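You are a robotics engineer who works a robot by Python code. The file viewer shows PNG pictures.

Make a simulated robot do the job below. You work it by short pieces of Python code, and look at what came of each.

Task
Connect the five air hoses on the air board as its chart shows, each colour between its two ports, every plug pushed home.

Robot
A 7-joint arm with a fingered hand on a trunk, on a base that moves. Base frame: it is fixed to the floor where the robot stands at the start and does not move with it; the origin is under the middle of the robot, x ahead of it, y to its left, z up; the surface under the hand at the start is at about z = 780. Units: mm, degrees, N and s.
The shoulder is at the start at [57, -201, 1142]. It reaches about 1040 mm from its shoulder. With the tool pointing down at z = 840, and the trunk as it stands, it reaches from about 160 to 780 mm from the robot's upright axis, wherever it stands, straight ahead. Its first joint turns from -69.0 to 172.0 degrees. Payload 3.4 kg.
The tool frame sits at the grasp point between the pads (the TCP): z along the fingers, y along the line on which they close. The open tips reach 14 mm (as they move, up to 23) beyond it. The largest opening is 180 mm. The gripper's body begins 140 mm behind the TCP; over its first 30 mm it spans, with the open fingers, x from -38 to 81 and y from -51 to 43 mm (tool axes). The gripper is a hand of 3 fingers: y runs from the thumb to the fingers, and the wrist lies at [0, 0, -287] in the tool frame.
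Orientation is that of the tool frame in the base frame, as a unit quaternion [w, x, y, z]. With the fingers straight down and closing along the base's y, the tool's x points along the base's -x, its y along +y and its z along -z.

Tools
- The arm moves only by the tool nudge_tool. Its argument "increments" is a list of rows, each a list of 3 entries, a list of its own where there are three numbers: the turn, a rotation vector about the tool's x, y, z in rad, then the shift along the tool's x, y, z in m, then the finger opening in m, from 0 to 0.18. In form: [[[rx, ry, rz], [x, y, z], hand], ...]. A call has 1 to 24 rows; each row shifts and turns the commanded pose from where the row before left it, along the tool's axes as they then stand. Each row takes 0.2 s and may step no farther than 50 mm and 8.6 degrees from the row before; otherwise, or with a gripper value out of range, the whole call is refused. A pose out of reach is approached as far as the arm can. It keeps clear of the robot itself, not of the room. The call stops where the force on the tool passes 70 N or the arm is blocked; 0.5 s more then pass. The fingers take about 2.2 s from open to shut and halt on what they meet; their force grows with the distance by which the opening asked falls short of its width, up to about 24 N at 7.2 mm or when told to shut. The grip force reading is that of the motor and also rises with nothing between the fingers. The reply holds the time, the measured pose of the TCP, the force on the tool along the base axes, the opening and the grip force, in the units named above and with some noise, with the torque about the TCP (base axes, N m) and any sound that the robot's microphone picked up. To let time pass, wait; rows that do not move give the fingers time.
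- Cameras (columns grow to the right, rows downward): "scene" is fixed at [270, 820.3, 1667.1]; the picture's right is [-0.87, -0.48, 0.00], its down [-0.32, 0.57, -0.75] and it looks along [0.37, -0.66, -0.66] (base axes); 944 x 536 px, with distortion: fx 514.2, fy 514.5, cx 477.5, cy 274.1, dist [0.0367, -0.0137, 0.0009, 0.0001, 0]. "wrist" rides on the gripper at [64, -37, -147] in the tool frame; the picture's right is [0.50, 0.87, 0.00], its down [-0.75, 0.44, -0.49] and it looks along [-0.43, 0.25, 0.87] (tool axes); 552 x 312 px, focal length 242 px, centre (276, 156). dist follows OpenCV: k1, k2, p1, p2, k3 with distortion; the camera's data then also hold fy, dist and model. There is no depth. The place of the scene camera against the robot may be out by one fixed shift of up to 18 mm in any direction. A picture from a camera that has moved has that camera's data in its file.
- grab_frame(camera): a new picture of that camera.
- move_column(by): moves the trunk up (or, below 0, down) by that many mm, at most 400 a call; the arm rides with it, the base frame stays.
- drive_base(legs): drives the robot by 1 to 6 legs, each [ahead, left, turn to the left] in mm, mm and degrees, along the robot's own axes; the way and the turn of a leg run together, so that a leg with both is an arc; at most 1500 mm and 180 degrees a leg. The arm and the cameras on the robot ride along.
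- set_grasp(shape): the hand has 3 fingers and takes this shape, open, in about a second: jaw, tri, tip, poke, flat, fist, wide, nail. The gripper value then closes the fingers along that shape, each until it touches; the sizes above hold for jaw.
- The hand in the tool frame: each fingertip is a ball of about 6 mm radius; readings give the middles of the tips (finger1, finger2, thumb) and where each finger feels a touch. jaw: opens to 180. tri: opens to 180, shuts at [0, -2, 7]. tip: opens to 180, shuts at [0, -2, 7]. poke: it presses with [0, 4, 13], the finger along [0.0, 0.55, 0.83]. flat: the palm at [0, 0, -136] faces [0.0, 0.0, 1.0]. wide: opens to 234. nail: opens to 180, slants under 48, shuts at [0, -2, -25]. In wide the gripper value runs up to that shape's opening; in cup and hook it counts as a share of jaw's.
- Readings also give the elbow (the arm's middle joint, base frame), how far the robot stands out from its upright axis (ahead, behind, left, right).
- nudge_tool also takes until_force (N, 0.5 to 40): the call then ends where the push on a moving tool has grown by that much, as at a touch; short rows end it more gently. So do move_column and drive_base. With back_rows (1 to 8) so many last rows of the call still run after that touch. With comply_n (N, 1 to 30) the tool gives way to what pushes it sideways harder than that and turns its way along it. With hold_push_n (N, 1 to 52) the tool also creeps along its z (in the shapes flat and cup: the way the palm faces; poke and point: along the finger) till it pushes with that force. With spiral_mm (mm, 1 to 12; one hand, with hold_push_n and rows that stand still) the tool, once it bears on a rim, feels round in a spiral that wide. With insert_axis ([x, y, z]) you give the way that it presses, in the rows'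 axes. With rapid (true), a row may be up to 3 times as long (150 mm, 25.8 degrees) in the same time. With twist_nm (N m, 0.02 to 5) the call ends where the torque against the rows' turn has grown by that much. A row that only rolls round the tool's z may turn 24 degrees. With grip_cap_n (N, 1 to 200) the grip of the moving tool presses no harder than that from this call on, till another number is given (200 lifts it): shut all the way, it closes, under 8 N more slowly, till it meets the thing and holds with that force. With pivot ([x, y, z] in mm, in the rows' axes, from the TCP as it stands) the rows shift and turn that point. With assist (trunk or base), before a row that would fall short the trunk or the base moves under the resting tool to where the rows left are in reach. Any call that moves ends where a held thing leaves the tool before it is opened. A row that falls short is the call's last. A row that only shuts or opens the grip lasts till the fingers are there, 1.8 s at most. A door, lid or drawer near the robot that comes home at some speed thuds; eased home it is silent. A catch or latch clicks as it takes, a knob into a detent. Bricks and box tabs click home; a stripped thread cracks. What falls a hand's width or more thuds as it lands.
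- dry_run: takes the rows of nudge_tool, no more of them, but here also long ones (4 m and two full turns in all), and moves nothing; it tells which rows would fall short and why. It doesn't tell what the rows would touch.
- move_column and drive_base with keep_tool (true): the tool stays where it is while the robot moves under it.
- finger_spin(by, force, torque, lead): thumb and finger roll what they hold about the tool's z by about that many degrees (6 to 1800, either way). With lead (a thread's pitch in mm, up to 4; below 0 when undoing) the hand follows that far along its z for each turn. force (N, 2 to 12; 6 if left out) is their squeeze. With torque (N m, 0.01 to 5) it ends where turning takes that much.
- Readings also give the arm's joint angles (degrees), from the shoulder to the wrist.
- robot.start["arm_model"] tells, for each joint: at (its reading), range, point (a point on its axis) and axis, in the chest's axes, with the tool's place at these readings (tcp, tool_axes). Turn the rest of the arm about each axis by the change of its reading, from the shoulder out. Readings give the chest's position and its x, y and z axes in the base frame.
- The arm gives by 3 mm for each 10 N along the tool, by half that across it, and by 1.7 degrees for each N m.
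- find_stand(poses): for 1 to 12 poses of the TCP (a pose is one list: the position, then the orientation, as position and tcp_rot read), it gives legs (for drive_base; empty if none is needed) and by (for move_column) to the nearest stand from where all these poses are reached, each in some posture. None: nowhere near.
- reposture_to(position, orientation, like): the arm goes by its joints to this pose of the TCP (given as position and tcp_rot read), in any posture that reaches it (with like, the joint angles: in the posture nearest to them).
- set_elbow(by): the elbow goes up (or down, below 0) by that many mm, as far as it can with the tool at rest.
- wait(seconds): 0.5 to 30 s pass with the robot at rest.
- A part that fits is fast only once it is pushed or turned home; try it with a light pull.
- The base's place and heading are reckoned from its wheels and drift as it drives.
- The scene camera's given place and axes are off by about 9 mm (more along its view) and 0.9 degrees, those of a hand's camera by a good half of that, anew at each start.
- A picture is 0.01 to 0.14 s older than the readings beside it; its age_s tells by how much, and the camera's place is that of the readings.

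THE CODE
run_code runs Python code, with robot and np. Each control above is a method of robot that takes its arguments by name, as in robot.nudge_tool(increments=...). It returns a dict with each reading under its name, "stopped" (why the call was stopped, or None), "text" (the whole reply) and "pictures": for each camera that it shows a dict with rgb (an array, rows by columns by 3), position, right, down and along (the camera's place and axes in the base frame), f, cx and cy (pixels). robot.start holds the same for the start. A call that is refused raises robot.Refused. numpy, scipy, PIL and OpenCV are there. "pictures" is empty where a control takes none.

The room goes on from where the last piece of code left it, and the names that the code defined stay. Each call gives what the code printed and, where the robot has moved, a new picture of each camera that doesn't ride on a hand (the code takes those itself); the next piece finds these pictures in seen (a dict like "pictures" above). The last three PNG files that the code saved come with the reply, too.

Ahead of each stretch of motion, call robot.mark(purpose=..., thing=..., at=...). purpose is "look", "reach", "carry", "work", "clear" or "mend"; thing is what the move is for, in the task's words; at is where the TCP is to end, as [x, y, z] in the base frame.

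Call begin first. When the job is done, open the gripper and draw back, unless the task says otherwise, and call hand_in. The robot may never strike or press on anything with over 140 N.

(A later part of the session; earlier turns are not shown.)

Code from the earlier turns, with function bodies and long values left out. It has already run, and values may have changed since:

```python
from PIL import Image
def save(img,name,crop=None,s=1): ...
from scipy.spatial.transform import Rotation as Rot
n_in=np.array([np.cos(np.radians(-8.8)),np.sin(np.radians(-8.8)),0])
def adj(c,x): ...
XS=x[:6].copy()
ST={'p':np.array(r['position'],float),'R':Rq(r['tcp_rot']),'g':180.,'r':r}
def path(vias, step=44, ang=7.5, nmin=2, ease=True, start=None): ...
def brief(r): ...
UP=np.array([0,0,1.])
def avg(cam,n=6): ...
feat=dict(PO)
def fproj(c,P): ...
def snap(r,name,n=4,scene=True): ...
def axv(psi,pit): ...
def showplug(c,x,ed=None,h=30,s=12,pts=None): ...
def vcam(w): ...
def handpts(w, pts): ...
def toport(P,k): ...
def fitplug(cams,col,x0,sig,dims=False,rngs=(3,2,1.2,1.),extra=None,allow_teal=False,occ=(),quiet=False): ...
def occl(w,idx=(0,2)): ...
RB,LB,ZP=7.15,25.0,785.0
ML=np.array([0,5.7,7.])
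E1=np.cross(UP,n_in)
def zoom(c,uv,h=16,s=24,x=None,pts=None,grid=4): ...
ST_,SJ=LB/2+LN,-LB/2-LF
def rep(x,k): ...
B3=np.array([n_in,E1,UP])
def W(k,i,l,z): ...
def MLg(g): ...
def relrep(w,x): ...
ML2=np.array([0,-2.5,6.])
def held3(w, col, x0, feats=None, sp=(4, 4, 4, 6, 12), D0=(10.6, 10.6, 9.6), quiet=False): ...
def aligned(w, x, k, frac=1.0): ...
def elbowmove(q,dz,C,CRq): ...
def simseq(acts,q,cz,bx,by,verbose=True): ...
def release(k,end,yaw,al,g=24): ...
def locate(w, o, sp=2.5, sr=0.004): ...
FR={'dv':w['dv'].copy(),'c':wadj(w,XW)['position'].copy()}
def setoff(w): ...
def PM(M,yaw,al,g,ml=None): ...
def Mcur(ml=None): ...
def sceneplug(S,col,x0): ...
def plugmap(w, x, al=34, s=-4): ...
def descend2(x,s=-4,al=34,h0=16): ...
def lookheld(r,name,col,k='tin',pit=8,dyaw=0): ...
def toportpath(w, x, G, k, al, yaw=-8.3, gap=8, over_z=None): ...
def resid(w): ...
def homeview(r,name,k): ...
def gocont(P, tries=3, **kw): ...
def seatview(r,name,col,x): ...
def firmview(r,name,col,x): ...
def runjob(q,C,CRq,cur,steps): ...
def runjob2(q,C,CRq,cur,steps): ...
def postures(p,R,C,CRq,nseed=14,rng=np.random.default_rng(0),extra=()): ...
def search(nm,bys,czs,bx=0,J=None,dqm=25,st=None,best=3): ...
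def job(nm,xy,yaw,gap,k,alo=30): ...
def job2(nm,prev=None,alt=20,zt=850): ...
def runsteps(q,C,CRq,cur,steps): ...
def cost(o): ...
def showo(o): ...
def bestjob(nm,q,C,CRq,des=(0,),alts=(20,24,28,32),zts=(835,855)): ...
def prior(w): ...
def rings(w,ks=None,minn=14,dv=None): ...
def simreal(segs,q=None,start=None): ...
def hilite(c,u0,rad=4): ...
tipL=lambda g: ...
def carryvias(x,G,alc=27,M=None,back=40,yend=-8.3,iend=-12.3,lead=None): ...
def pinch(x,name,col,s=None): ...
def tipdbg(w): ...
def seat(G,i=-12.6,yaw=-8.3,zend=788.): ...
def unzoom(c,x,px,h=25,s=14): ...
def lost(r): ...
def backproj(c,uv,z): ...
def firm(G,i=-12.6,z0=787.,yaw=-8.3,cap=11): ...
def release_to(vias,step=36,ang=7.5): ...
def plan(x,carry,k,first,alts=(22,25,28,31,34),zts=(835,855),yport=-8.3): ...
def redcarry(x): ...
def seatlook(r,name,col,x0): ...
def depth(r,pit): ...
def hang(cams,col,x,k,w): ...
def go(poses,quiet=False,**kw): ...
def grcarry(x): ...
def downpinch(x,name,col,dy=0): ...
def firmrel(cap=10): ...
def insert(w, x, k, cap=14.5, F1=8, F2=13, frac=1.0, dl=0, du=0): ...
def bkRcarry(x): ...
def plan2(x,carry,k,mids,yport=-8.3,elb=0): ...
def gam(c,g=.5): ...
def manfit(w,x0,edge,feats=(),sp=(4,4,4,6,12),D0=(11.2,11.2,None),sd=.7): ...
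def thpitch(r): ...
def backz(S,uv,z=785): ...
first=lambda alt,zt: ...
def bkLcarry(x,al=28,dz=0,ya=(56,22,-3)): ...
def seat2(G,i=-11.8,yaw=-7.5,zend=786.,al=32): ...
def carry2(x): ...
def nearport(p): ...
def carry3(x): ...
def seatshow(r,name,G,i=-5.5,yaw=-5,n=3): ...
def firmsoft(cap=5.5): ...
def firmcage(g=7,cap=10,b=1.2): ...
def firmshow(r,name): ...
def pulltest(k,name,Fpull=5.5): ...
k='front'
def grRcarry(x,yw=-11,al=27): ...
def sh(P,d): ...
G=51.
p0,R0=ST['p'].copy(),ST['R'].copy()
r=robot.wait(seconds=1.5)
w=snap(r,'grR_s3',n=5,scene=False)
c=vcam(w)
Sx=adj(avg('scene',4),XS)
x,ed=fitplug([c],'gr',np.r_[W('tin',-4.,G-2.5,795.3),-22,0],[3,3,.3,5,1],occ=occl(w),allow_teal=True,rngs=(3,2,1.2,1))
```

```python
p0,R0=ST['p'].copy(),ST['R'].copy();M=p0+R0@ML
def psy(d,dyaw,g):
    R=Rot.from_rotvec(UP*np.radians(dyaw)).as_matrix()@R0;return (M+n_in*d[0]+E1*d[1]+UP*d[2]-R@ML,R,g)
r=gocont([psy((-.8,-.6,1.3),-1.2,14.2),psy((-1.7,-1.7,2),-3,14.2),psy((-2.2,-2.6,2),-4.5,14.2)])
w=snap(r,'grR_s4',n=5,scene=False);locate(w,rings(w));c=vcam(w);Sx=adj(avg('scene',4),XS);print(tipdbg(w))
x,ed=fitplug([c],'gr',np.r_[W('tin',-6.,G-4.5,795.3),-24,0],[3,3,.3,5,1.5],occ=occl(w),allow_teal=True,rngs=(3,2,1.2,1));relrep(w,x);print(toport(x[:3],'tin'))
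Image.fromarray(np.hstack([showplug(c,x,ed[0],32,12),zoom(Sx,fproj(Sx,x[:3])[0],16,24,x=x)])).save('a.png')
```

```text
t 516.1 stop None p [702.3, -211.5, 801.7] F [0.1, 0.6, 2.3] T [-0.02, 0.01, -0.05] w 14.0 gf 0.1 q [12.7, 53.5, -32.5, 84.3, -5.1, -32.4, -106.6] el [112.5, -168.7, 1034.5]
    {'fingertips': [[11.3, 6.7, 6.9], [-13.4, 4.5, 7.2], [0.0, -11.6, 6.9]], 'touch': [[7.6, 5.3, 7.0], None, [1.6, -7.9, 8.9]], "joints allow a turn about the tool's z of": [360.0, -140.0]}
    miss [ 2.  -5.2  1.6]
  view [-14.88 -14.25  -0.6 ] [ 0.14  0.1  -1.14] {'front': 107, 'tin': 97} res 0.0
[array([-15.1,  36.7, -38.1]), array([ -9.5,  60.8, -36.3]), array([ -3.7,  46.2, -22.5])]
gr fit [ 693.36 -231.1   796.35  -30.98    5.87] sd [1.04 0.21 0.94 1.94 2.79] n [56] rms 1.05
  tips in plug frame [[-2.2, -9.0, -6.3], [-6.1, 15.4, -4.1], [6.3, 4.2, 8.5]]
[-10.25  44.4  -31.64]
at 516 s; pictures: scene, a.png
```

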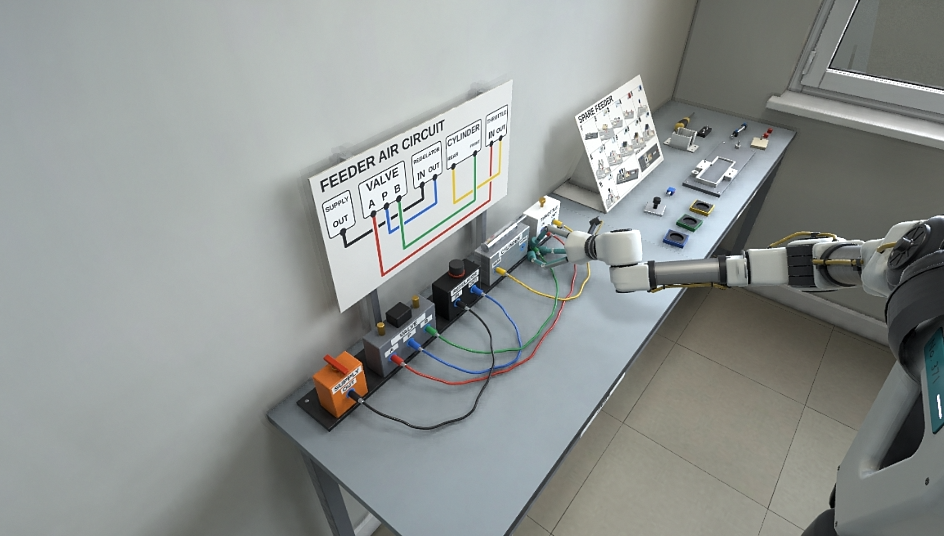

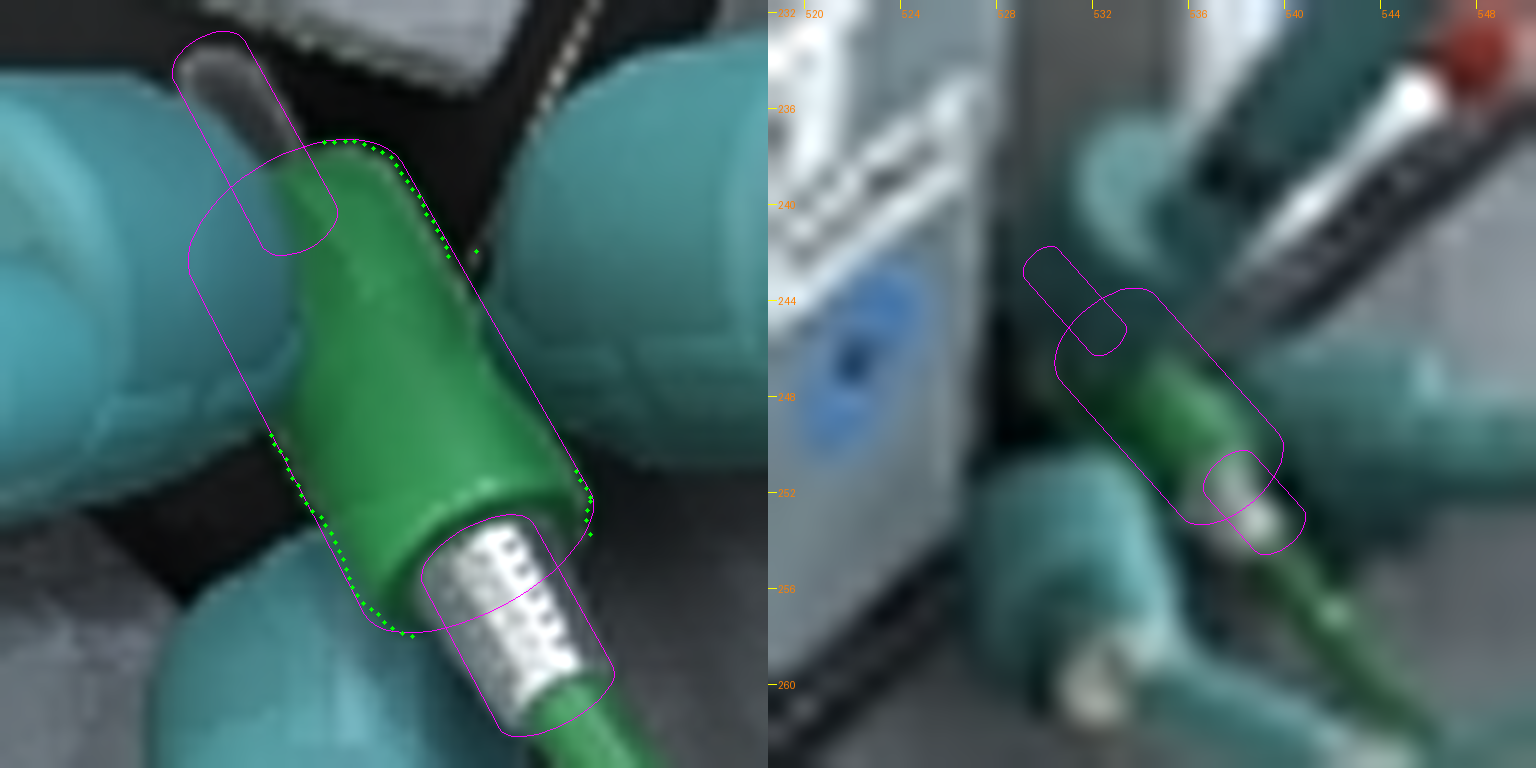

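```python
p0,R0=ST['p'].copy(),ST['R'].copy();M=p0+R0@ML
r=gocont([psy((1.2,0,0),2.5,14.2),psy((2.6,0,-.3),5.5,14.2),psy((2.8,0,-.9),6.5,14.2),psy((2.8,0,-.9),6.5,10.5)],grip_cap_n=2.5)
w=snap(r,'grR_s5',n=5,scene=False);locate(w,rings(w));c=vcam(w);Sx=adj(avg('scene',4),XS);print(tipdbg(w))
x,ed=fitplug([c],'gr',np.r_[W('tin',-6.,G-4.5,795.2),-23,1],[3,3,.3,5,3],occ=occl(w),allow_teal=True,rngs=(3,2,1.2,1),extra=lambda x:np.array([(x[2]-795.1)/.25]));relrep(w,x);print(toport(x[:3],'tin'))
Image.fromarray(np.hstack([showplug(c,x,ed[0],32,12),zoom(Sx,fproj(Sx,x[:3])[0],16,24,x=x)])).save('a.png')
```

```text
t 517.6 stop None p [703.5, -211.8, 801.7] F [-2.6, 1.8, 1.6] T [-0.01, -0.01, -0.06] w 16.6 gf 3.0 q [13.2, 56.7, -34.8, 82.4, -1.8, -24.0, -109.3] el [112.6, -186.5, 1049.8]
    {'fingertips': [[10.6, 5.9, 7.0], [-10.7, 5.1, 7.6], [0.3, -13.1, 5.6]], 'touch': [[6.7, 4.0, 8.2], [-10.3, 3.5, 10.0], [0.9, -9.1, 9.7]], "joints allow a turn about the tool's z of": [360.0, -160.0]}
    miss [ 0.6 -4.8  2.5]
  view [-14.86 -13.94  -1.03] [ 0.14  0.11 -1.14] {'front': 104, 'tin': 102} res 0.0
[array([-11.4,  37.2, -38.7]), array([ -9.2,  58.4, -38.2]), array([ -1.9,  46.9, -21.8])]
gr fit [ 696.63 -230.95  795.32  -31.54    3.24] sd [0.32 0.12 0.24 1.5  2.05] n [54] rms 0.83
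  tips in plug frame [[-1.3, -8.9, -6.0], [-7.5, 11.5, -5.2], [4.6, 3.7, 10.6]]
[ -7.04  45.02 -32.67]
at 518 s; pictures: scene, a.png
```

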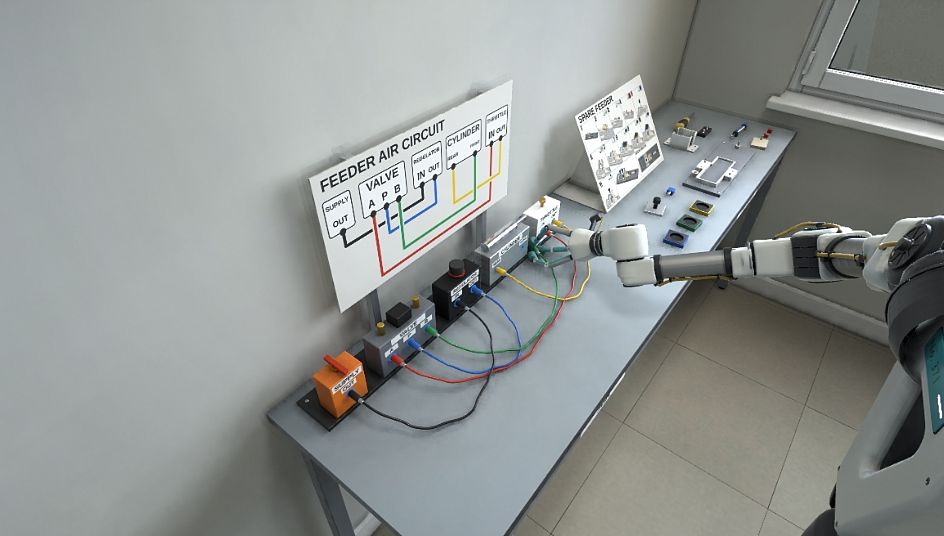

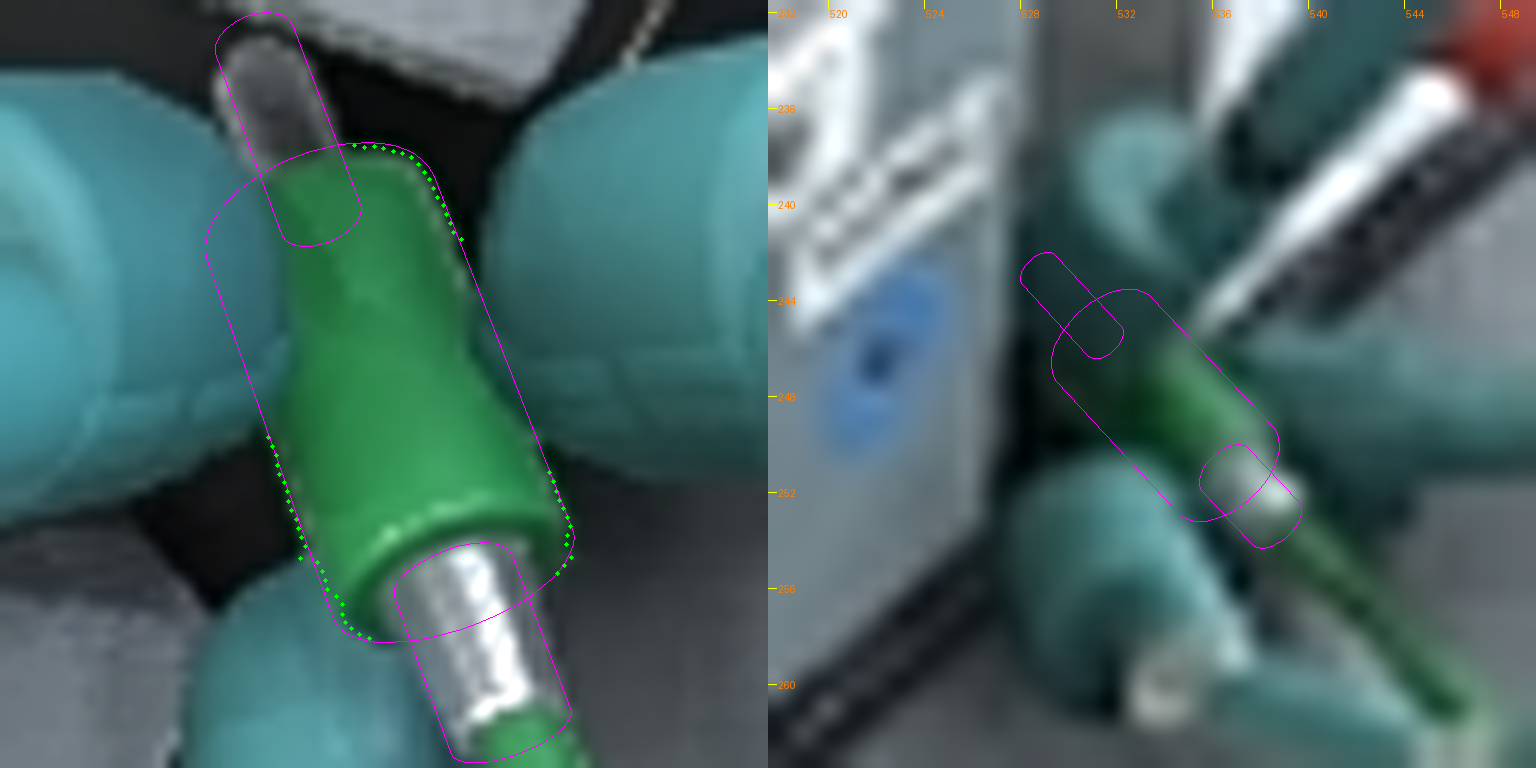

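```python
def firmcage(g=7,cap=10,b=1.2):
    p0,R0=ST['p'].copy(),ST['R'].copy();M=p0+R0@ML;g0=ST['g']
    def ps(up,back,da,g):
        R=Rot.from_rotvec(R0[:,0]*np.radians(da)).as_matrix()@R0;return (M+UP*up-n_in*back-R@ML,R,g)
    sg=1 if (ps(0,0,1,0)[1][2,2]>R0[2,2]) else -1
    return gocont([ps(0,b,0,g0),ps(0,b+.1,0,g),ps(.3,b+.2,0,g),ps(1,b+.2,0,g),ps(2.3,b+.3,sg*.5,g),ps(4.5,b+.3,sg*2,g),ps(7.5,b+.6,sg*4.5,g)],grip_cap_n=cap)
r=firmcage(7,9,1.6)
w=snap(r,'grR_f',n=3,scene=False);locate(w,rings(w));setoff(w);c=vcam(w);Sx=adj(avg('scene',2),XS);print(tipdbg(w))
zz=w['R'][:,2];psi=np.degrees(np.arctan2(zz[1],zz[0])+FR['dv'][5]);al0=np.degrees(np.arcsin(-zz[2]));print(psi,al0)
x,ed=held3(w,'gr',np.r_[handpts(w,ML2)[0]+axv(psi,-2)*1.-UP*2.8-E1*1.5,psi-14,0]);print(toport(x[:3],'tin'))
Image.fromarray(np.hstack([showplug(c,x,ed[0],32,12),zoom(Sx,fproj(Sx,x[:3])[0],16,24,x=x)])).save('a.png')
```

```text
t 519.6 stop None p [701.8, -211.0, 806.9] F [0.3, 0.5, 0.8] T [-0.01, 0.04, -0.02] w 15.1 gf 8.5 q [8.3, 52.5, -26.9, 81.4, -11.3, -21.0, -106.8] el [100.5, -168.4, 1026.8]
    {'fingertips': [[10.6, 5.9, 7.0], [-9.4, 4.9, 6.0], [0.2, -10.5, 5.9]], 'touch': [[7.0, 3.9, 7.2], [-5.8, 4.5, 5.0], [1.8, -7.6, 6.2]], "joints allow a turn about the tool's z of": [360.0, -160.0]}
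    miss [ 1.7 -4.4  0.4]
  view [-13.58 -14.43  -1.15] [ 0.15  0.1  -1.18] {'front': 101, 'tin': 98} res 0.0
[array([-11.9,  38.4, -32.5]), array([-11.1,  58.3, -31.1]), array([ -4.7,  48.3, -17.4])]
-11.923043478280553 27.474382185500374
gr fit [ 694.63 -229.64  801.88  -27.17    2.42] sd [0.91 0.26 0.72 1.63 2.1 ] n [47] rms 1.2
  tips in plug frame [[-0.4, -8.1, -6.4], [-6.0, 11.0, -4.7], [3.9, 3.6, 8.5]]
[ -9.21  46.03 -26.11]
at 520 s; pictures: scene, a.png
```

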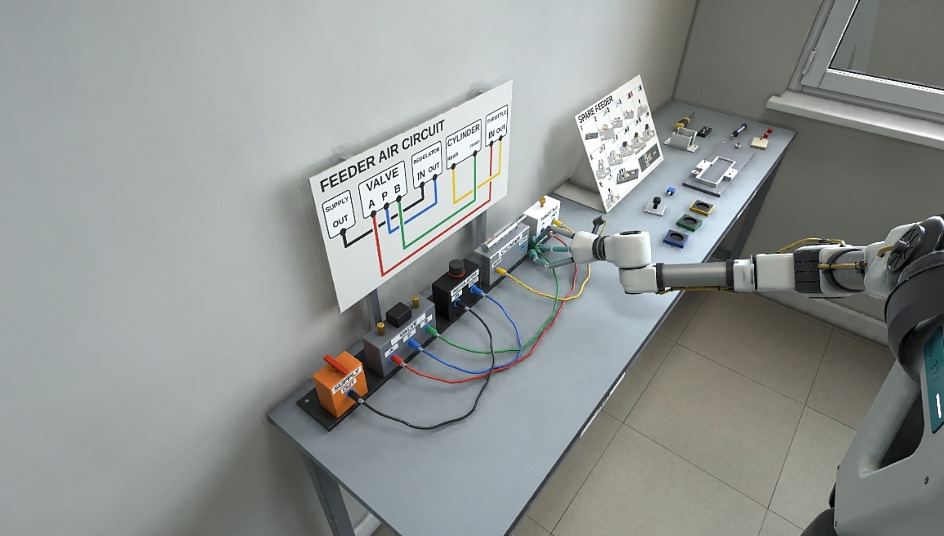

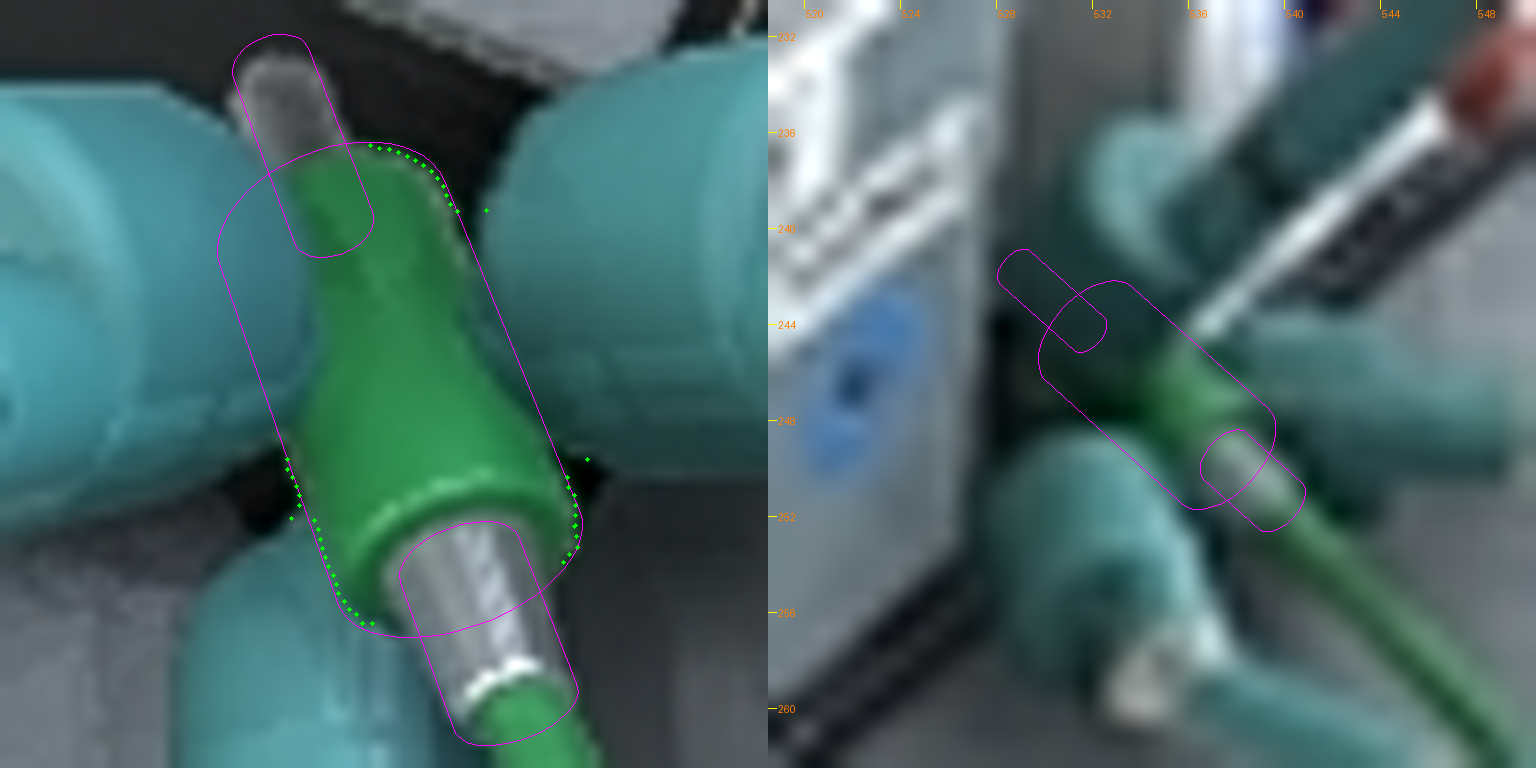

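```python
u_tip=unzoom(c,x,(273,88),32,12);u_fer=unzoom(c,x,(522,706),32,12);print(u_tip,u_fer,fproj(c,x[:3]+axv(x[3],x[4])*ST_))
x,ed=held3(w,'gr',x[:5],feats=[(c,25.,u_tip,.8),(c,-22.5,u_fer,.6),(Sx,-22.5,np.array([539.6,251.1]),.8)]);print(toport(x[:3],'tin'))
def portpath(w,x,k,gap=6,frac=1.):
    # the plug's middle goes round the corner of the housing while the plug turns onto the port's axis
    a=axv(x[3],x[4]);p0,R0=ST['p'].copy(),ST['R'].copy();pt=p0-ST['off'];m=toport(x[:3],k)
    ax=np.cross(a,n_in);rv=ax/np.linalg.norm(ax)*np.arccos(a@n_in)*frac
    def f(i,l,u,t):
        Rd=Rot.from_rotvec(rv*t).as_matrix();return (feat[k]+B3.T@np.array([i,l,u])+Rd@(pt-x[:3])+ST['off'],Rd@R0,ST['g'])
    I=-ST_-gap
    return [f(m[0]-11,m[1]+.5,m[2]+3,.1),f(I-1,m[1]+5,m[2]+12,.4),f(I-4,m[1]*.3,-2.5,.85),f(I,0,0,1)],f
vias,ff=portpath(w,x,k)
P=path(vias,step=17,ang=4)
P2=[ff(d,0,0,1) for d in np.arange(-30,-2,3.)]
o=simreal([(str(i),[p]) for i,p in enumerate(P)]+[('ins',P2)]);showo(o)
Image.fromarray(np.hstack([showplug(c,x,ed[0],32,12),zoom(Sx,fproj(Sx,x[:3])[0],16,24,x=x)])).save('a.png')
```

```text
[267.29 103.88] [288.04 155.38] [[267.17 101.93]]
gr fit [ 694.41 -229.69  802.06  -26.61    2.04] sd [0.78 0.21 0.63 0.92 1.15] n [47] rms 1.17
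  tips in plug frame [[-0.3, -8.0, -6.6], [-5.7, 11.2, -5.0], [4.0, 3.7, 8.4]]
[ -9.41  45.94 -25.93]
   0         6   53  -26   82  -11  -20 -106 |   88 -177 1028 sv 0.27 e 0 z 1028..1028 dq 2
   1         4   57  -26   84   -9  -16 -106 |   77 -191 1044 sv 0.26 e 0 z 1044..1044 dq 3
   2         3   60  -27   85   -7  -13 -106 |   75 -202 1060 sv 0.25 e 0 z 1060..1060 dq 4
   3         5   62  -30   85   -6  -10 -107 |   78 -210 1074 sv 0.24 e 0 z 1074..1074 dq 3
   4         6   64  -33   86   -4   -8 -108 |   82 -216 1087 sv 0.22 e 0 z 1087..1087 dq 3
   5         9   66  -37   86   -2   -6 -108 |   89 -219 1094 sv 0.20 e 0 z 1095..1095 dq 4
   6        11   66  -39   86   -2   -5 -108 |   93 -219 1097 sv 0.20 e 0 z 1097..1097 dq 2
   ins      21   65  -48   81    1   -4 -110 |  121 -214 1098 sv 0.18 e 0 z 1097..1099 dq 1
at 520 s; pictures: a.png
```

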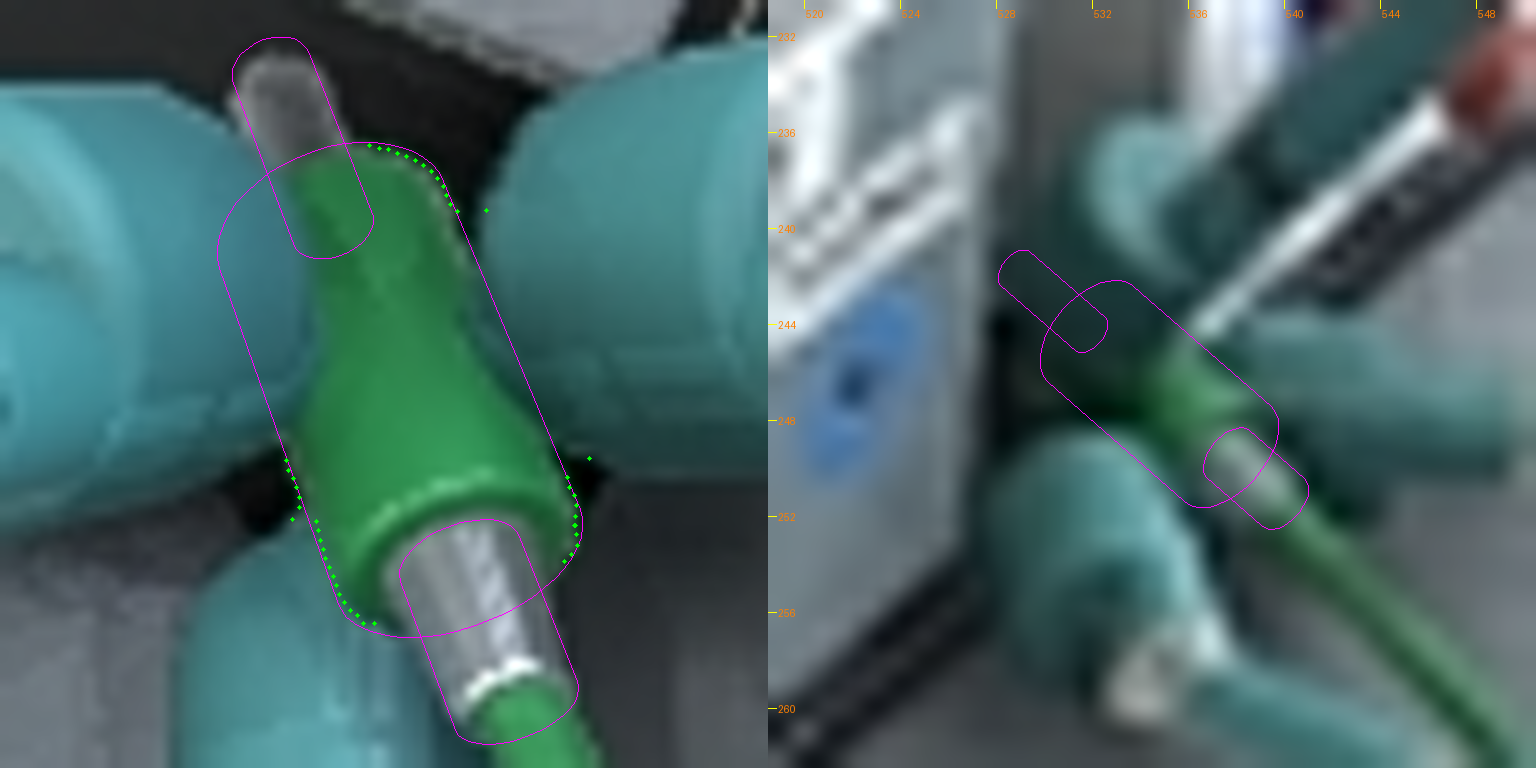

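```python
robot.mark(purpose='carry',thing='right plug of the green hose to the cylinder FRONT port',at=list(map(float,P[-1][0])))
r=gocont(P)
w=snap(r,'grR_t',n=4,scene=False);w['S']=Sx=adj(avg('scene',3),XS);locate(w,rings(w));setoff(w);c=vcam(w);print(tipdbg(w))
x,ed=held3(w,'gr',np.r_[W(k,-32.3,0,828),-8.3,0]);rep(x,k)
Image.fromarray(np.hstack([zoom(c,fproj(c,x[:3])[0]-[0,4],32,12,x=x,pts=feat[k]),zoom(Sx,fproj(Sx,x[:3])[0],16,24,x=x,pts=feat[k])])).save('a.png');save(w['rgb'],'b.png',None,2)
```

```text
t 521.4 stop None p [683.9, -161.6, 832.3] F [0.0, -0.5, 0.0] T [0.01, -0.04, -0.01] w 15.1 gf 8.9 q [11.1, 66.6, -39.0, 86.1, -3.8, -5.3, -107.3] el [94.1, -216.5, 1098.9]
    {'fingertips': [[10.6, 5.9, 7.0], [-9.4, 4.9, 6.0], [0.2, -10.5, 5.9]], 'touch': [[7.2, 3.6, 6.3], [-6.3, 4.0, 4.4], [1.4, -7.5, 7.2]], "joints allow a turn about the tool's z of": [360.0, -130.0]}
    miss [ 0.4 -4.3 -0.4]
  view [-14.15 -14.68  -1.54] [ 0.13  0.12 -1.17] {'front': 66} res 0.0
[array([-33.3,  85.1,  -5.9]), array([-38.7, 104.3,  -4.4]), array([-29. ,  96.8,   9. ])]
gr fit [ 679.26 -178.49  827.4    -7.89    1.44] sd [0.45 0.29 0.42 1.14 1.58] n [51] rms 0.46
  tips in plug frame [[-1.7, -9.3, -5.3], [-6.9, 9.9, -3.6], [3.1, 2.3, 9.5]]
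  tip (in,left,up) [-5.5   0.46  0.05] yaw 0.4 pitch 1.4
at 521 s; pictures: scene, a.png, b.png
```

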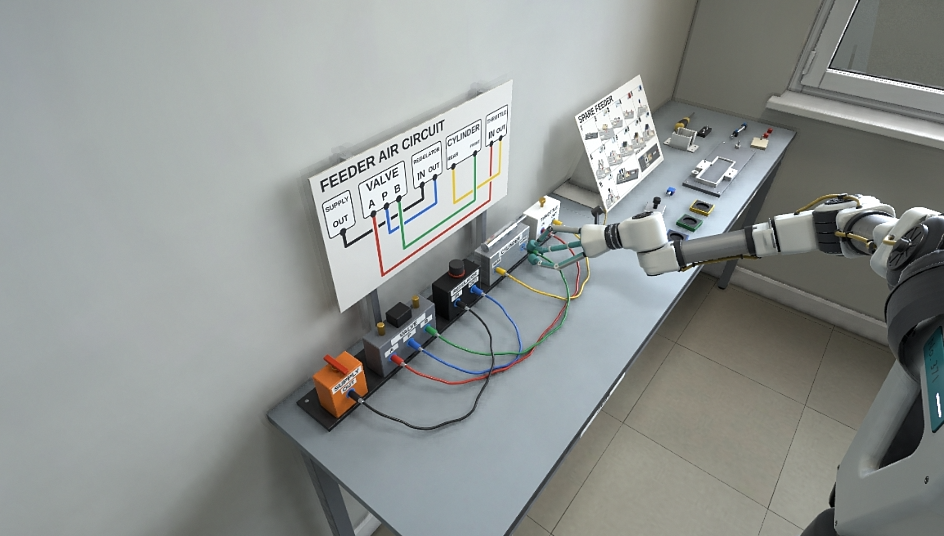

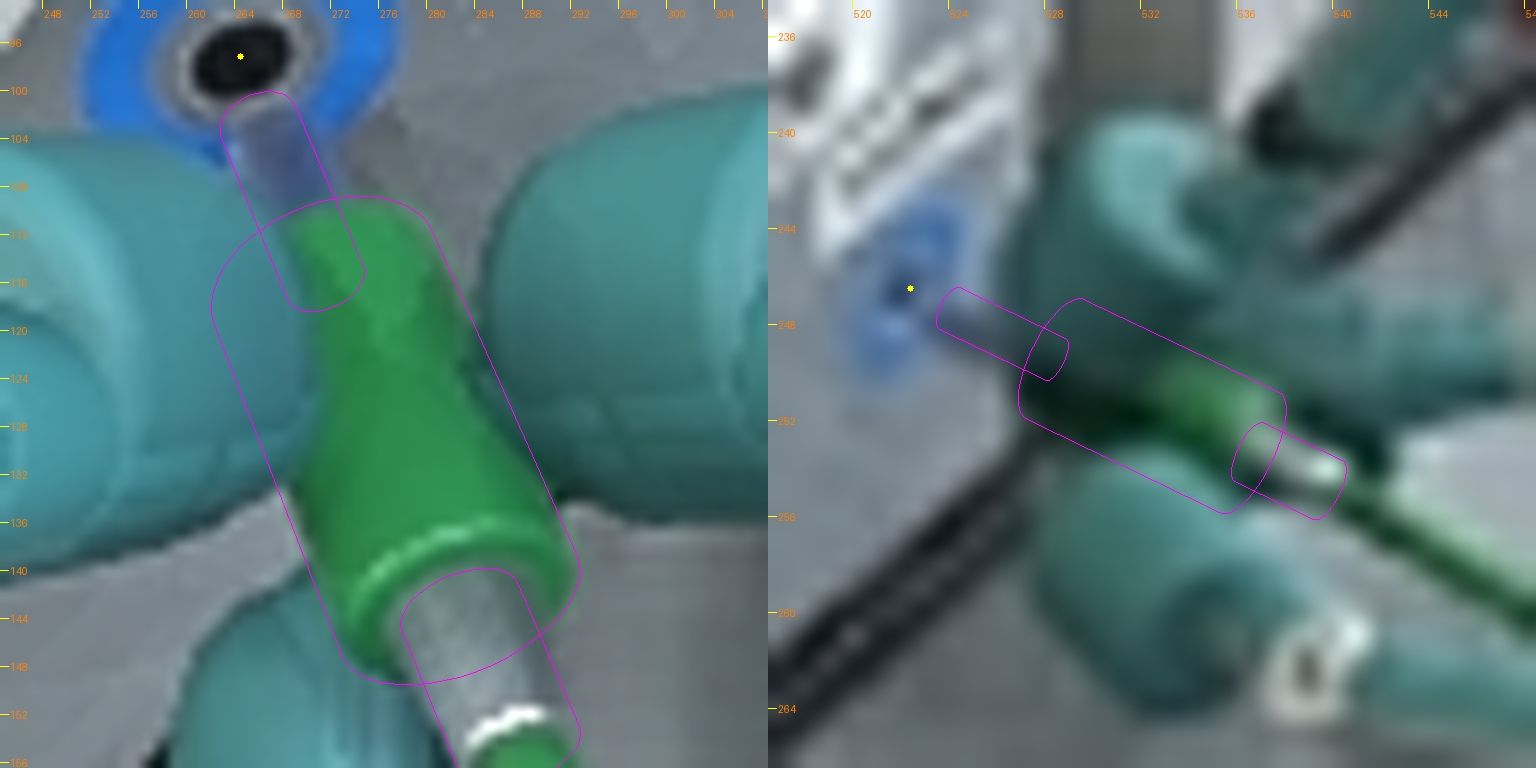

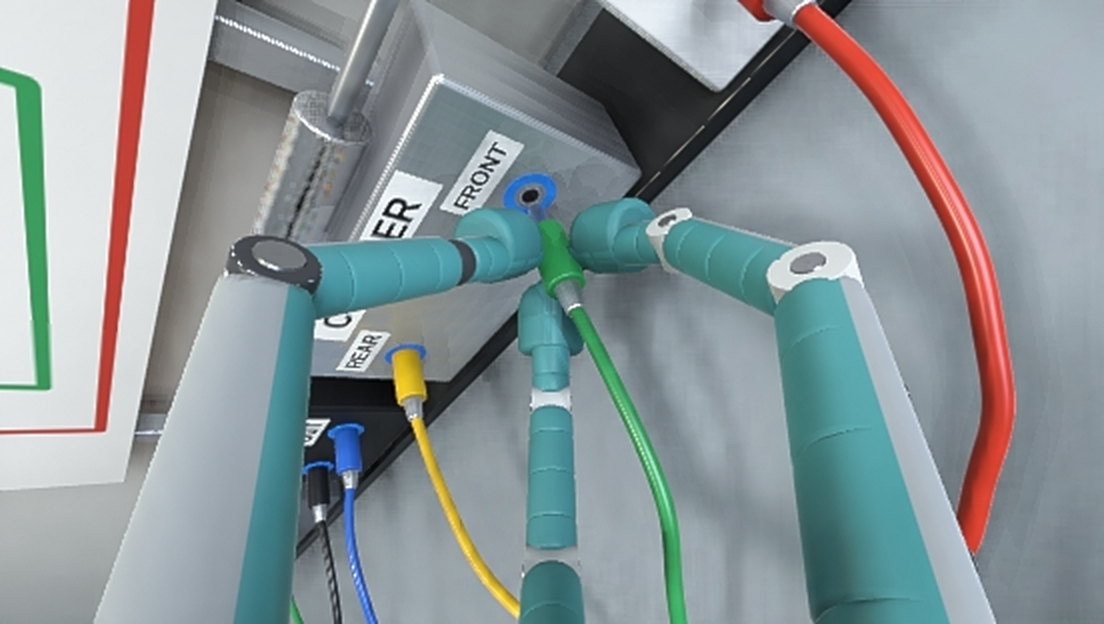

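```python
f,t0=aligned(w,x,k,.5)
tip=x[:3]+axv(x[3],x[4])*ST_;o0=handpts(w,[[0,0,0],[1,0,0],[0,1,0],[0,0,1]]);tl=(o0[1:]-o0[0])@(tip-o0[0])
robot.mark(purpose='work',thing='push the plug home in port front',at=list(map(float,f(14)[0])))
r=go([f(-4,.1,0,.8,7)]+[f(d,0,u,1,7) for d,u in((-2,0),(0,0),(2,-.1),(4,-.3),(6,-.5),(8,-.7),(10,-1))],until_force=7)
w=snap(r,'grR_i',n=3,scene=False);w['S']=Sx=adj(avg('scene',2),XS);locate(w,rings(w));c=vcam(w)
print('carried tip',toport(handpts(w,tl)[0],k),'fingers',[toport(p,k).round(1) for p in handpts(w,r['fingertips'])])
xx=np.r_[handpts(w,tl)[0]-axv(-8.3,0)*ST_,-8.3,0,RB,LB]
Image.fromarray(np.hstack([zoom(c,fproj(c,xx[:3])[0],32,12,x=xx,pts=feat[k]),zoom(Sx,fproj(Sx,xx[:3])[0],16,24,x=xx,pts=feat[k])])).save('a.png')
```

```text
t 523.9 stop stopped in row 8: the force on the tool changed by as much as was asked; the commanded pose now lies on the row's line, as far along as the tool got p [696.8, -166.2, 833.5] F [-3.9, -0.2, 1.7] T [0.03, -0.07, -0.04] w 15.2 gf 9.0 q [17.1, 66.7, -45.1, 83.8, -2.1, -4.8, -107.4] el [109.7, -214.1, 1104.3]
    {'fingertips': [[9.7, 7.0, 7.4], [-9.4, 4.9, 6.0], [0.1, -10.4, 5.2]], 'touch': [[6.8, 5.2, 7.1], [-6.1, 4.6, 5.4], [1.5, -6.6, 6.9]], "joints allow a turn about the tool's z of": [360.0, -130.0], 'stopped in row 8': "the force on the tool changed by as much as was asked; the commanded pose now lies on the row's line, as far along as the tool got"}
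    miss [-2.  -6.3  1.5]
  view [-13.9  -14.1   -0.62] [ 0.16  0.09 -1.15] {'front': 42} res 0.0
carried tip [ 7.91 -0.01 -0.02] fingers [array([-20.3,  -8.8,  -7. ]), array([-25.3,   9.6,  -4.3]), array([-16.2,   2.1,   9.2])]
at 524 s; pictures: scene, a.png
```

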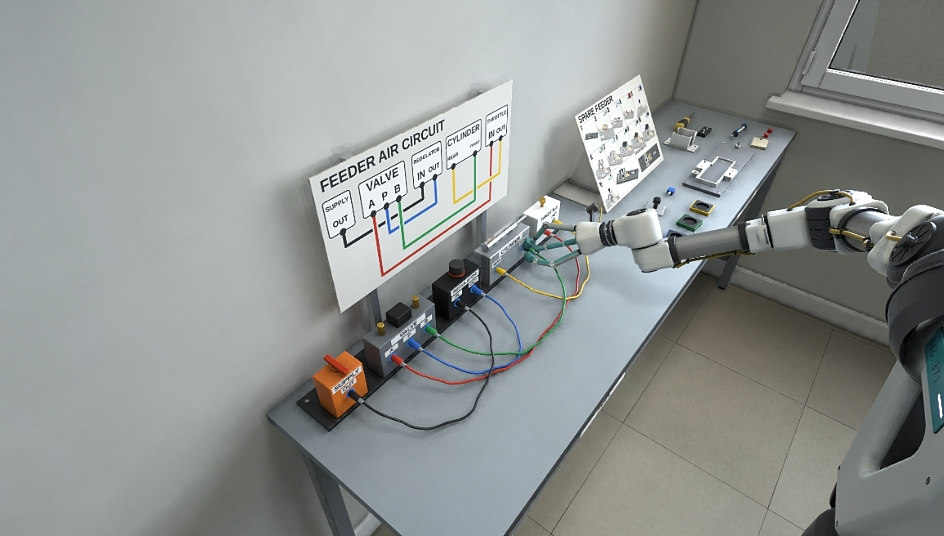

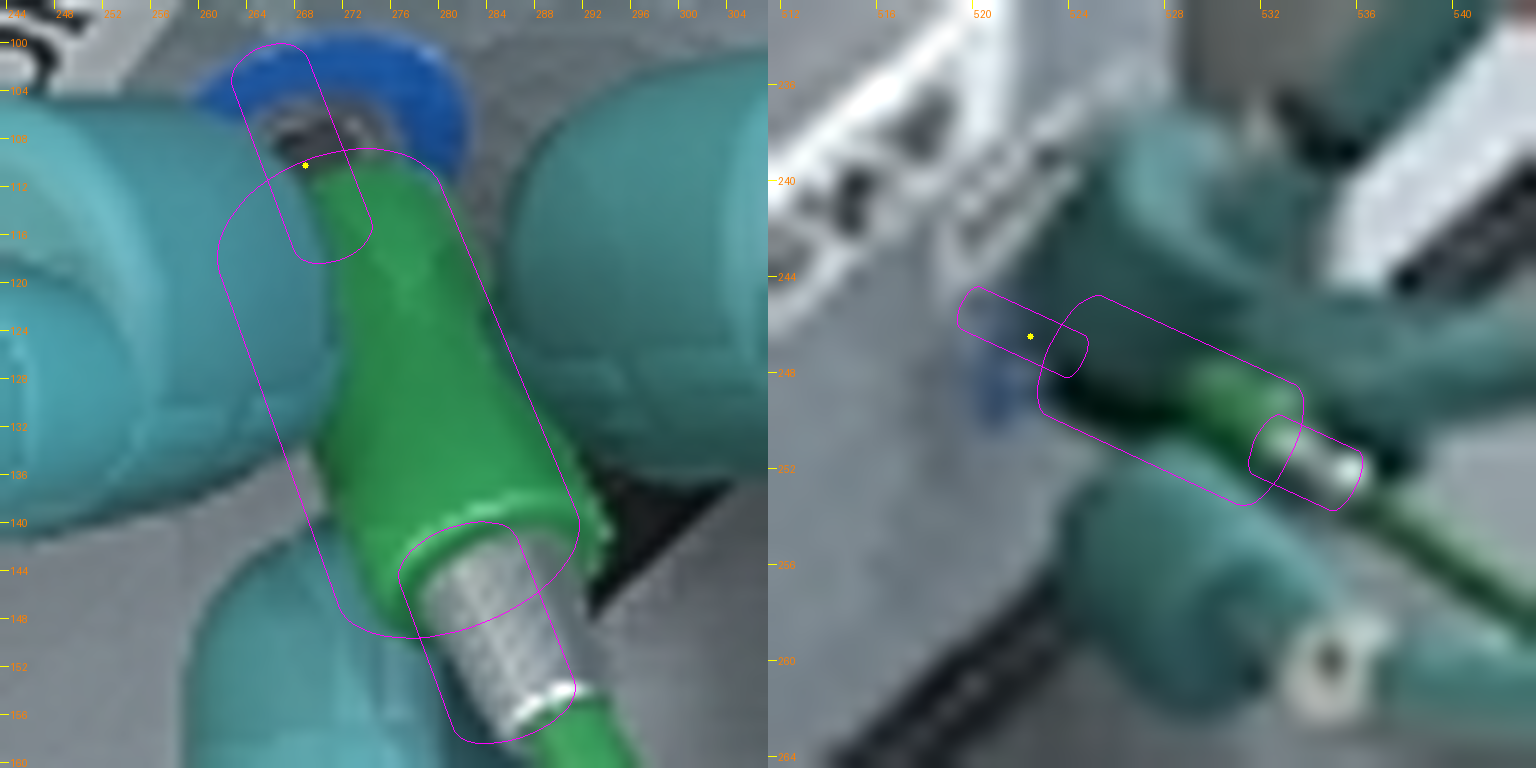

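```python
p0,R0=ST['p'].copy(),ST['R'].copy()
r=go([(p0+n_in*d-UP*min(.9,d*.15),R0,4) for d in (2.5,5,7.5,10,12.3,14.3,16,17.5)],until_force=17,grip_cap_n=14.5)
w=homeview(r,'grR_h',k);print([toport(p,k).round(1) for p in handpts(w,r['fingertips'])])
```

```text
t 526.1 stop None p [709.5, -166.5, 836.2] F [-14.8, 0.1, 9.5] T [-0.06, 0.04, -0.06] w 16.5 gf 14.2 q [22.6, 66.3, -50.4, 81.2, -0.6, -4.1, -107.6] el [126.6, -211.6, 1108.5]
    {'fingertips': [[7.7, 11.4, 5.5], [-7.7, -1.3, 4.3], [-0.1, -5.3, 2.6]], 'touch': [[5.4, 8.4, 5.8], [-4.2, -0.7, 4.5], [0.2, -2.8, 5.1]], "joints allow a turn about the tool's z of": [360.0, -120.0], 'heard': 'snap'}
    miss [-4.7  1.3  4.2]
  view [-14.71 -13.97  -1.2 ] [ 0.16  0.12 -1.14] {'front': 20} res 0.0
  fingers at [-6.54  1.51  4.47]
[array([-11.7,  -7.7,  -7.4]), array([-10.5,   8.4,   4.3]), array([-8.1,  1.2,  8.6])]
at 526 s; pictures: scene, a.png
```

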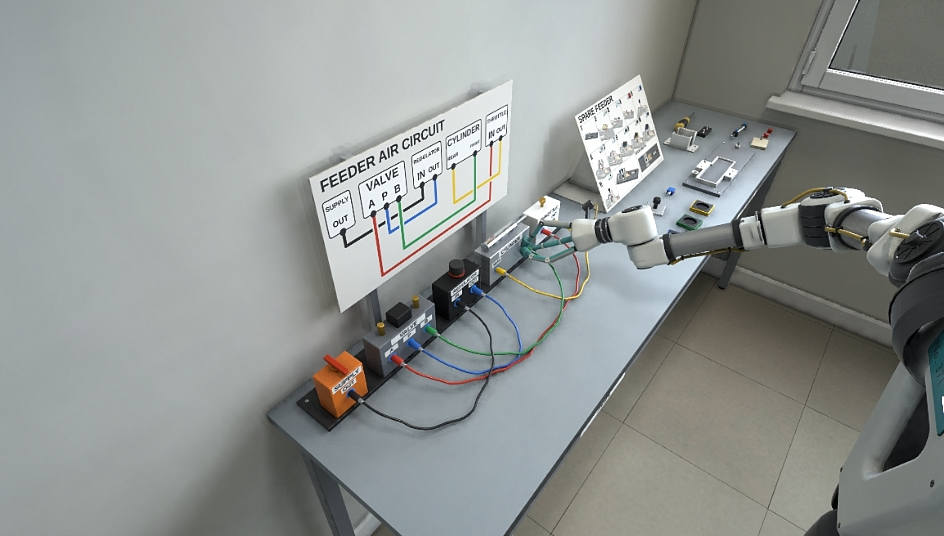

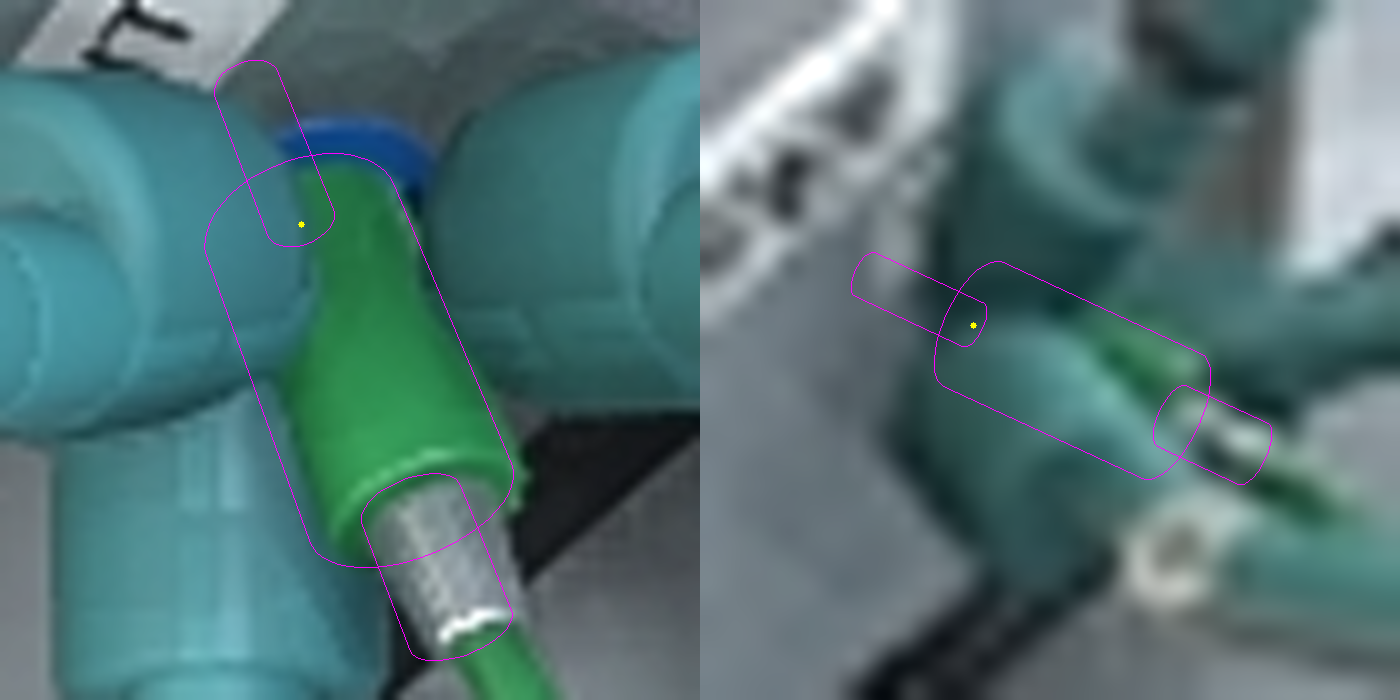

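```python
p0,R0=ST['p'].copy(),ST['R'].copy();d1=11.8
robot.mark(purpose='work',thing='light pull on the plug in port front',at=list(map(float,p0-n_in*d1)))
r=go([(p0-n_in*d+UP*min(1.2,d*.25),R0,4) for d in (2.8,5.6,8,9.7,10.9,d1)],until_force=22)
print('pull',np.array(r['contact_force'])@n_in)
w=homeview(r,'grR_pull',k);print([toport(p,k).round(1) for p in handpts(w,r['fingertips'])])
```

```text
t 527.6 stop None p [706.6, -165.1, 835.8] F [2.9, -1.7, 5.8] T [-0.01, -0.07, -0.01] w 13.4 gf 14.0 q [19.6, 66.4, -47.1, 82.5, -1.9, -4.5, -107.2] el [113.0, -215.3, 1104.7]
    {'fingertips': [[8.5, 10.3, 6.5], [-7.7, -3.7, 4.6], [-0.8, -8.0, 4.6]], 'touch': [[5.6, 8.0, 5.7], [-4.0, -2.8, 4.1], [-1.2, -4.7, 6.0]], "joints allow a turn about the tool's z of": [360.0, -120.0]}
    miss [4.1 1.  2.6]
pull 3.1154832226041678
  view [-13.55 -13.98  -0.  ] [ 0.17  0.08 -1.15] {'front': 24} res 0.0
  fingers at [-10.46   1.51   4.38]
[array([-14. ,  -8.1,  -7.1]), array([-13. ,   8.8,   6.2]), array([-9.2,  2.6,  9.9])]
at 528 s; pictures: scene, a.png
```

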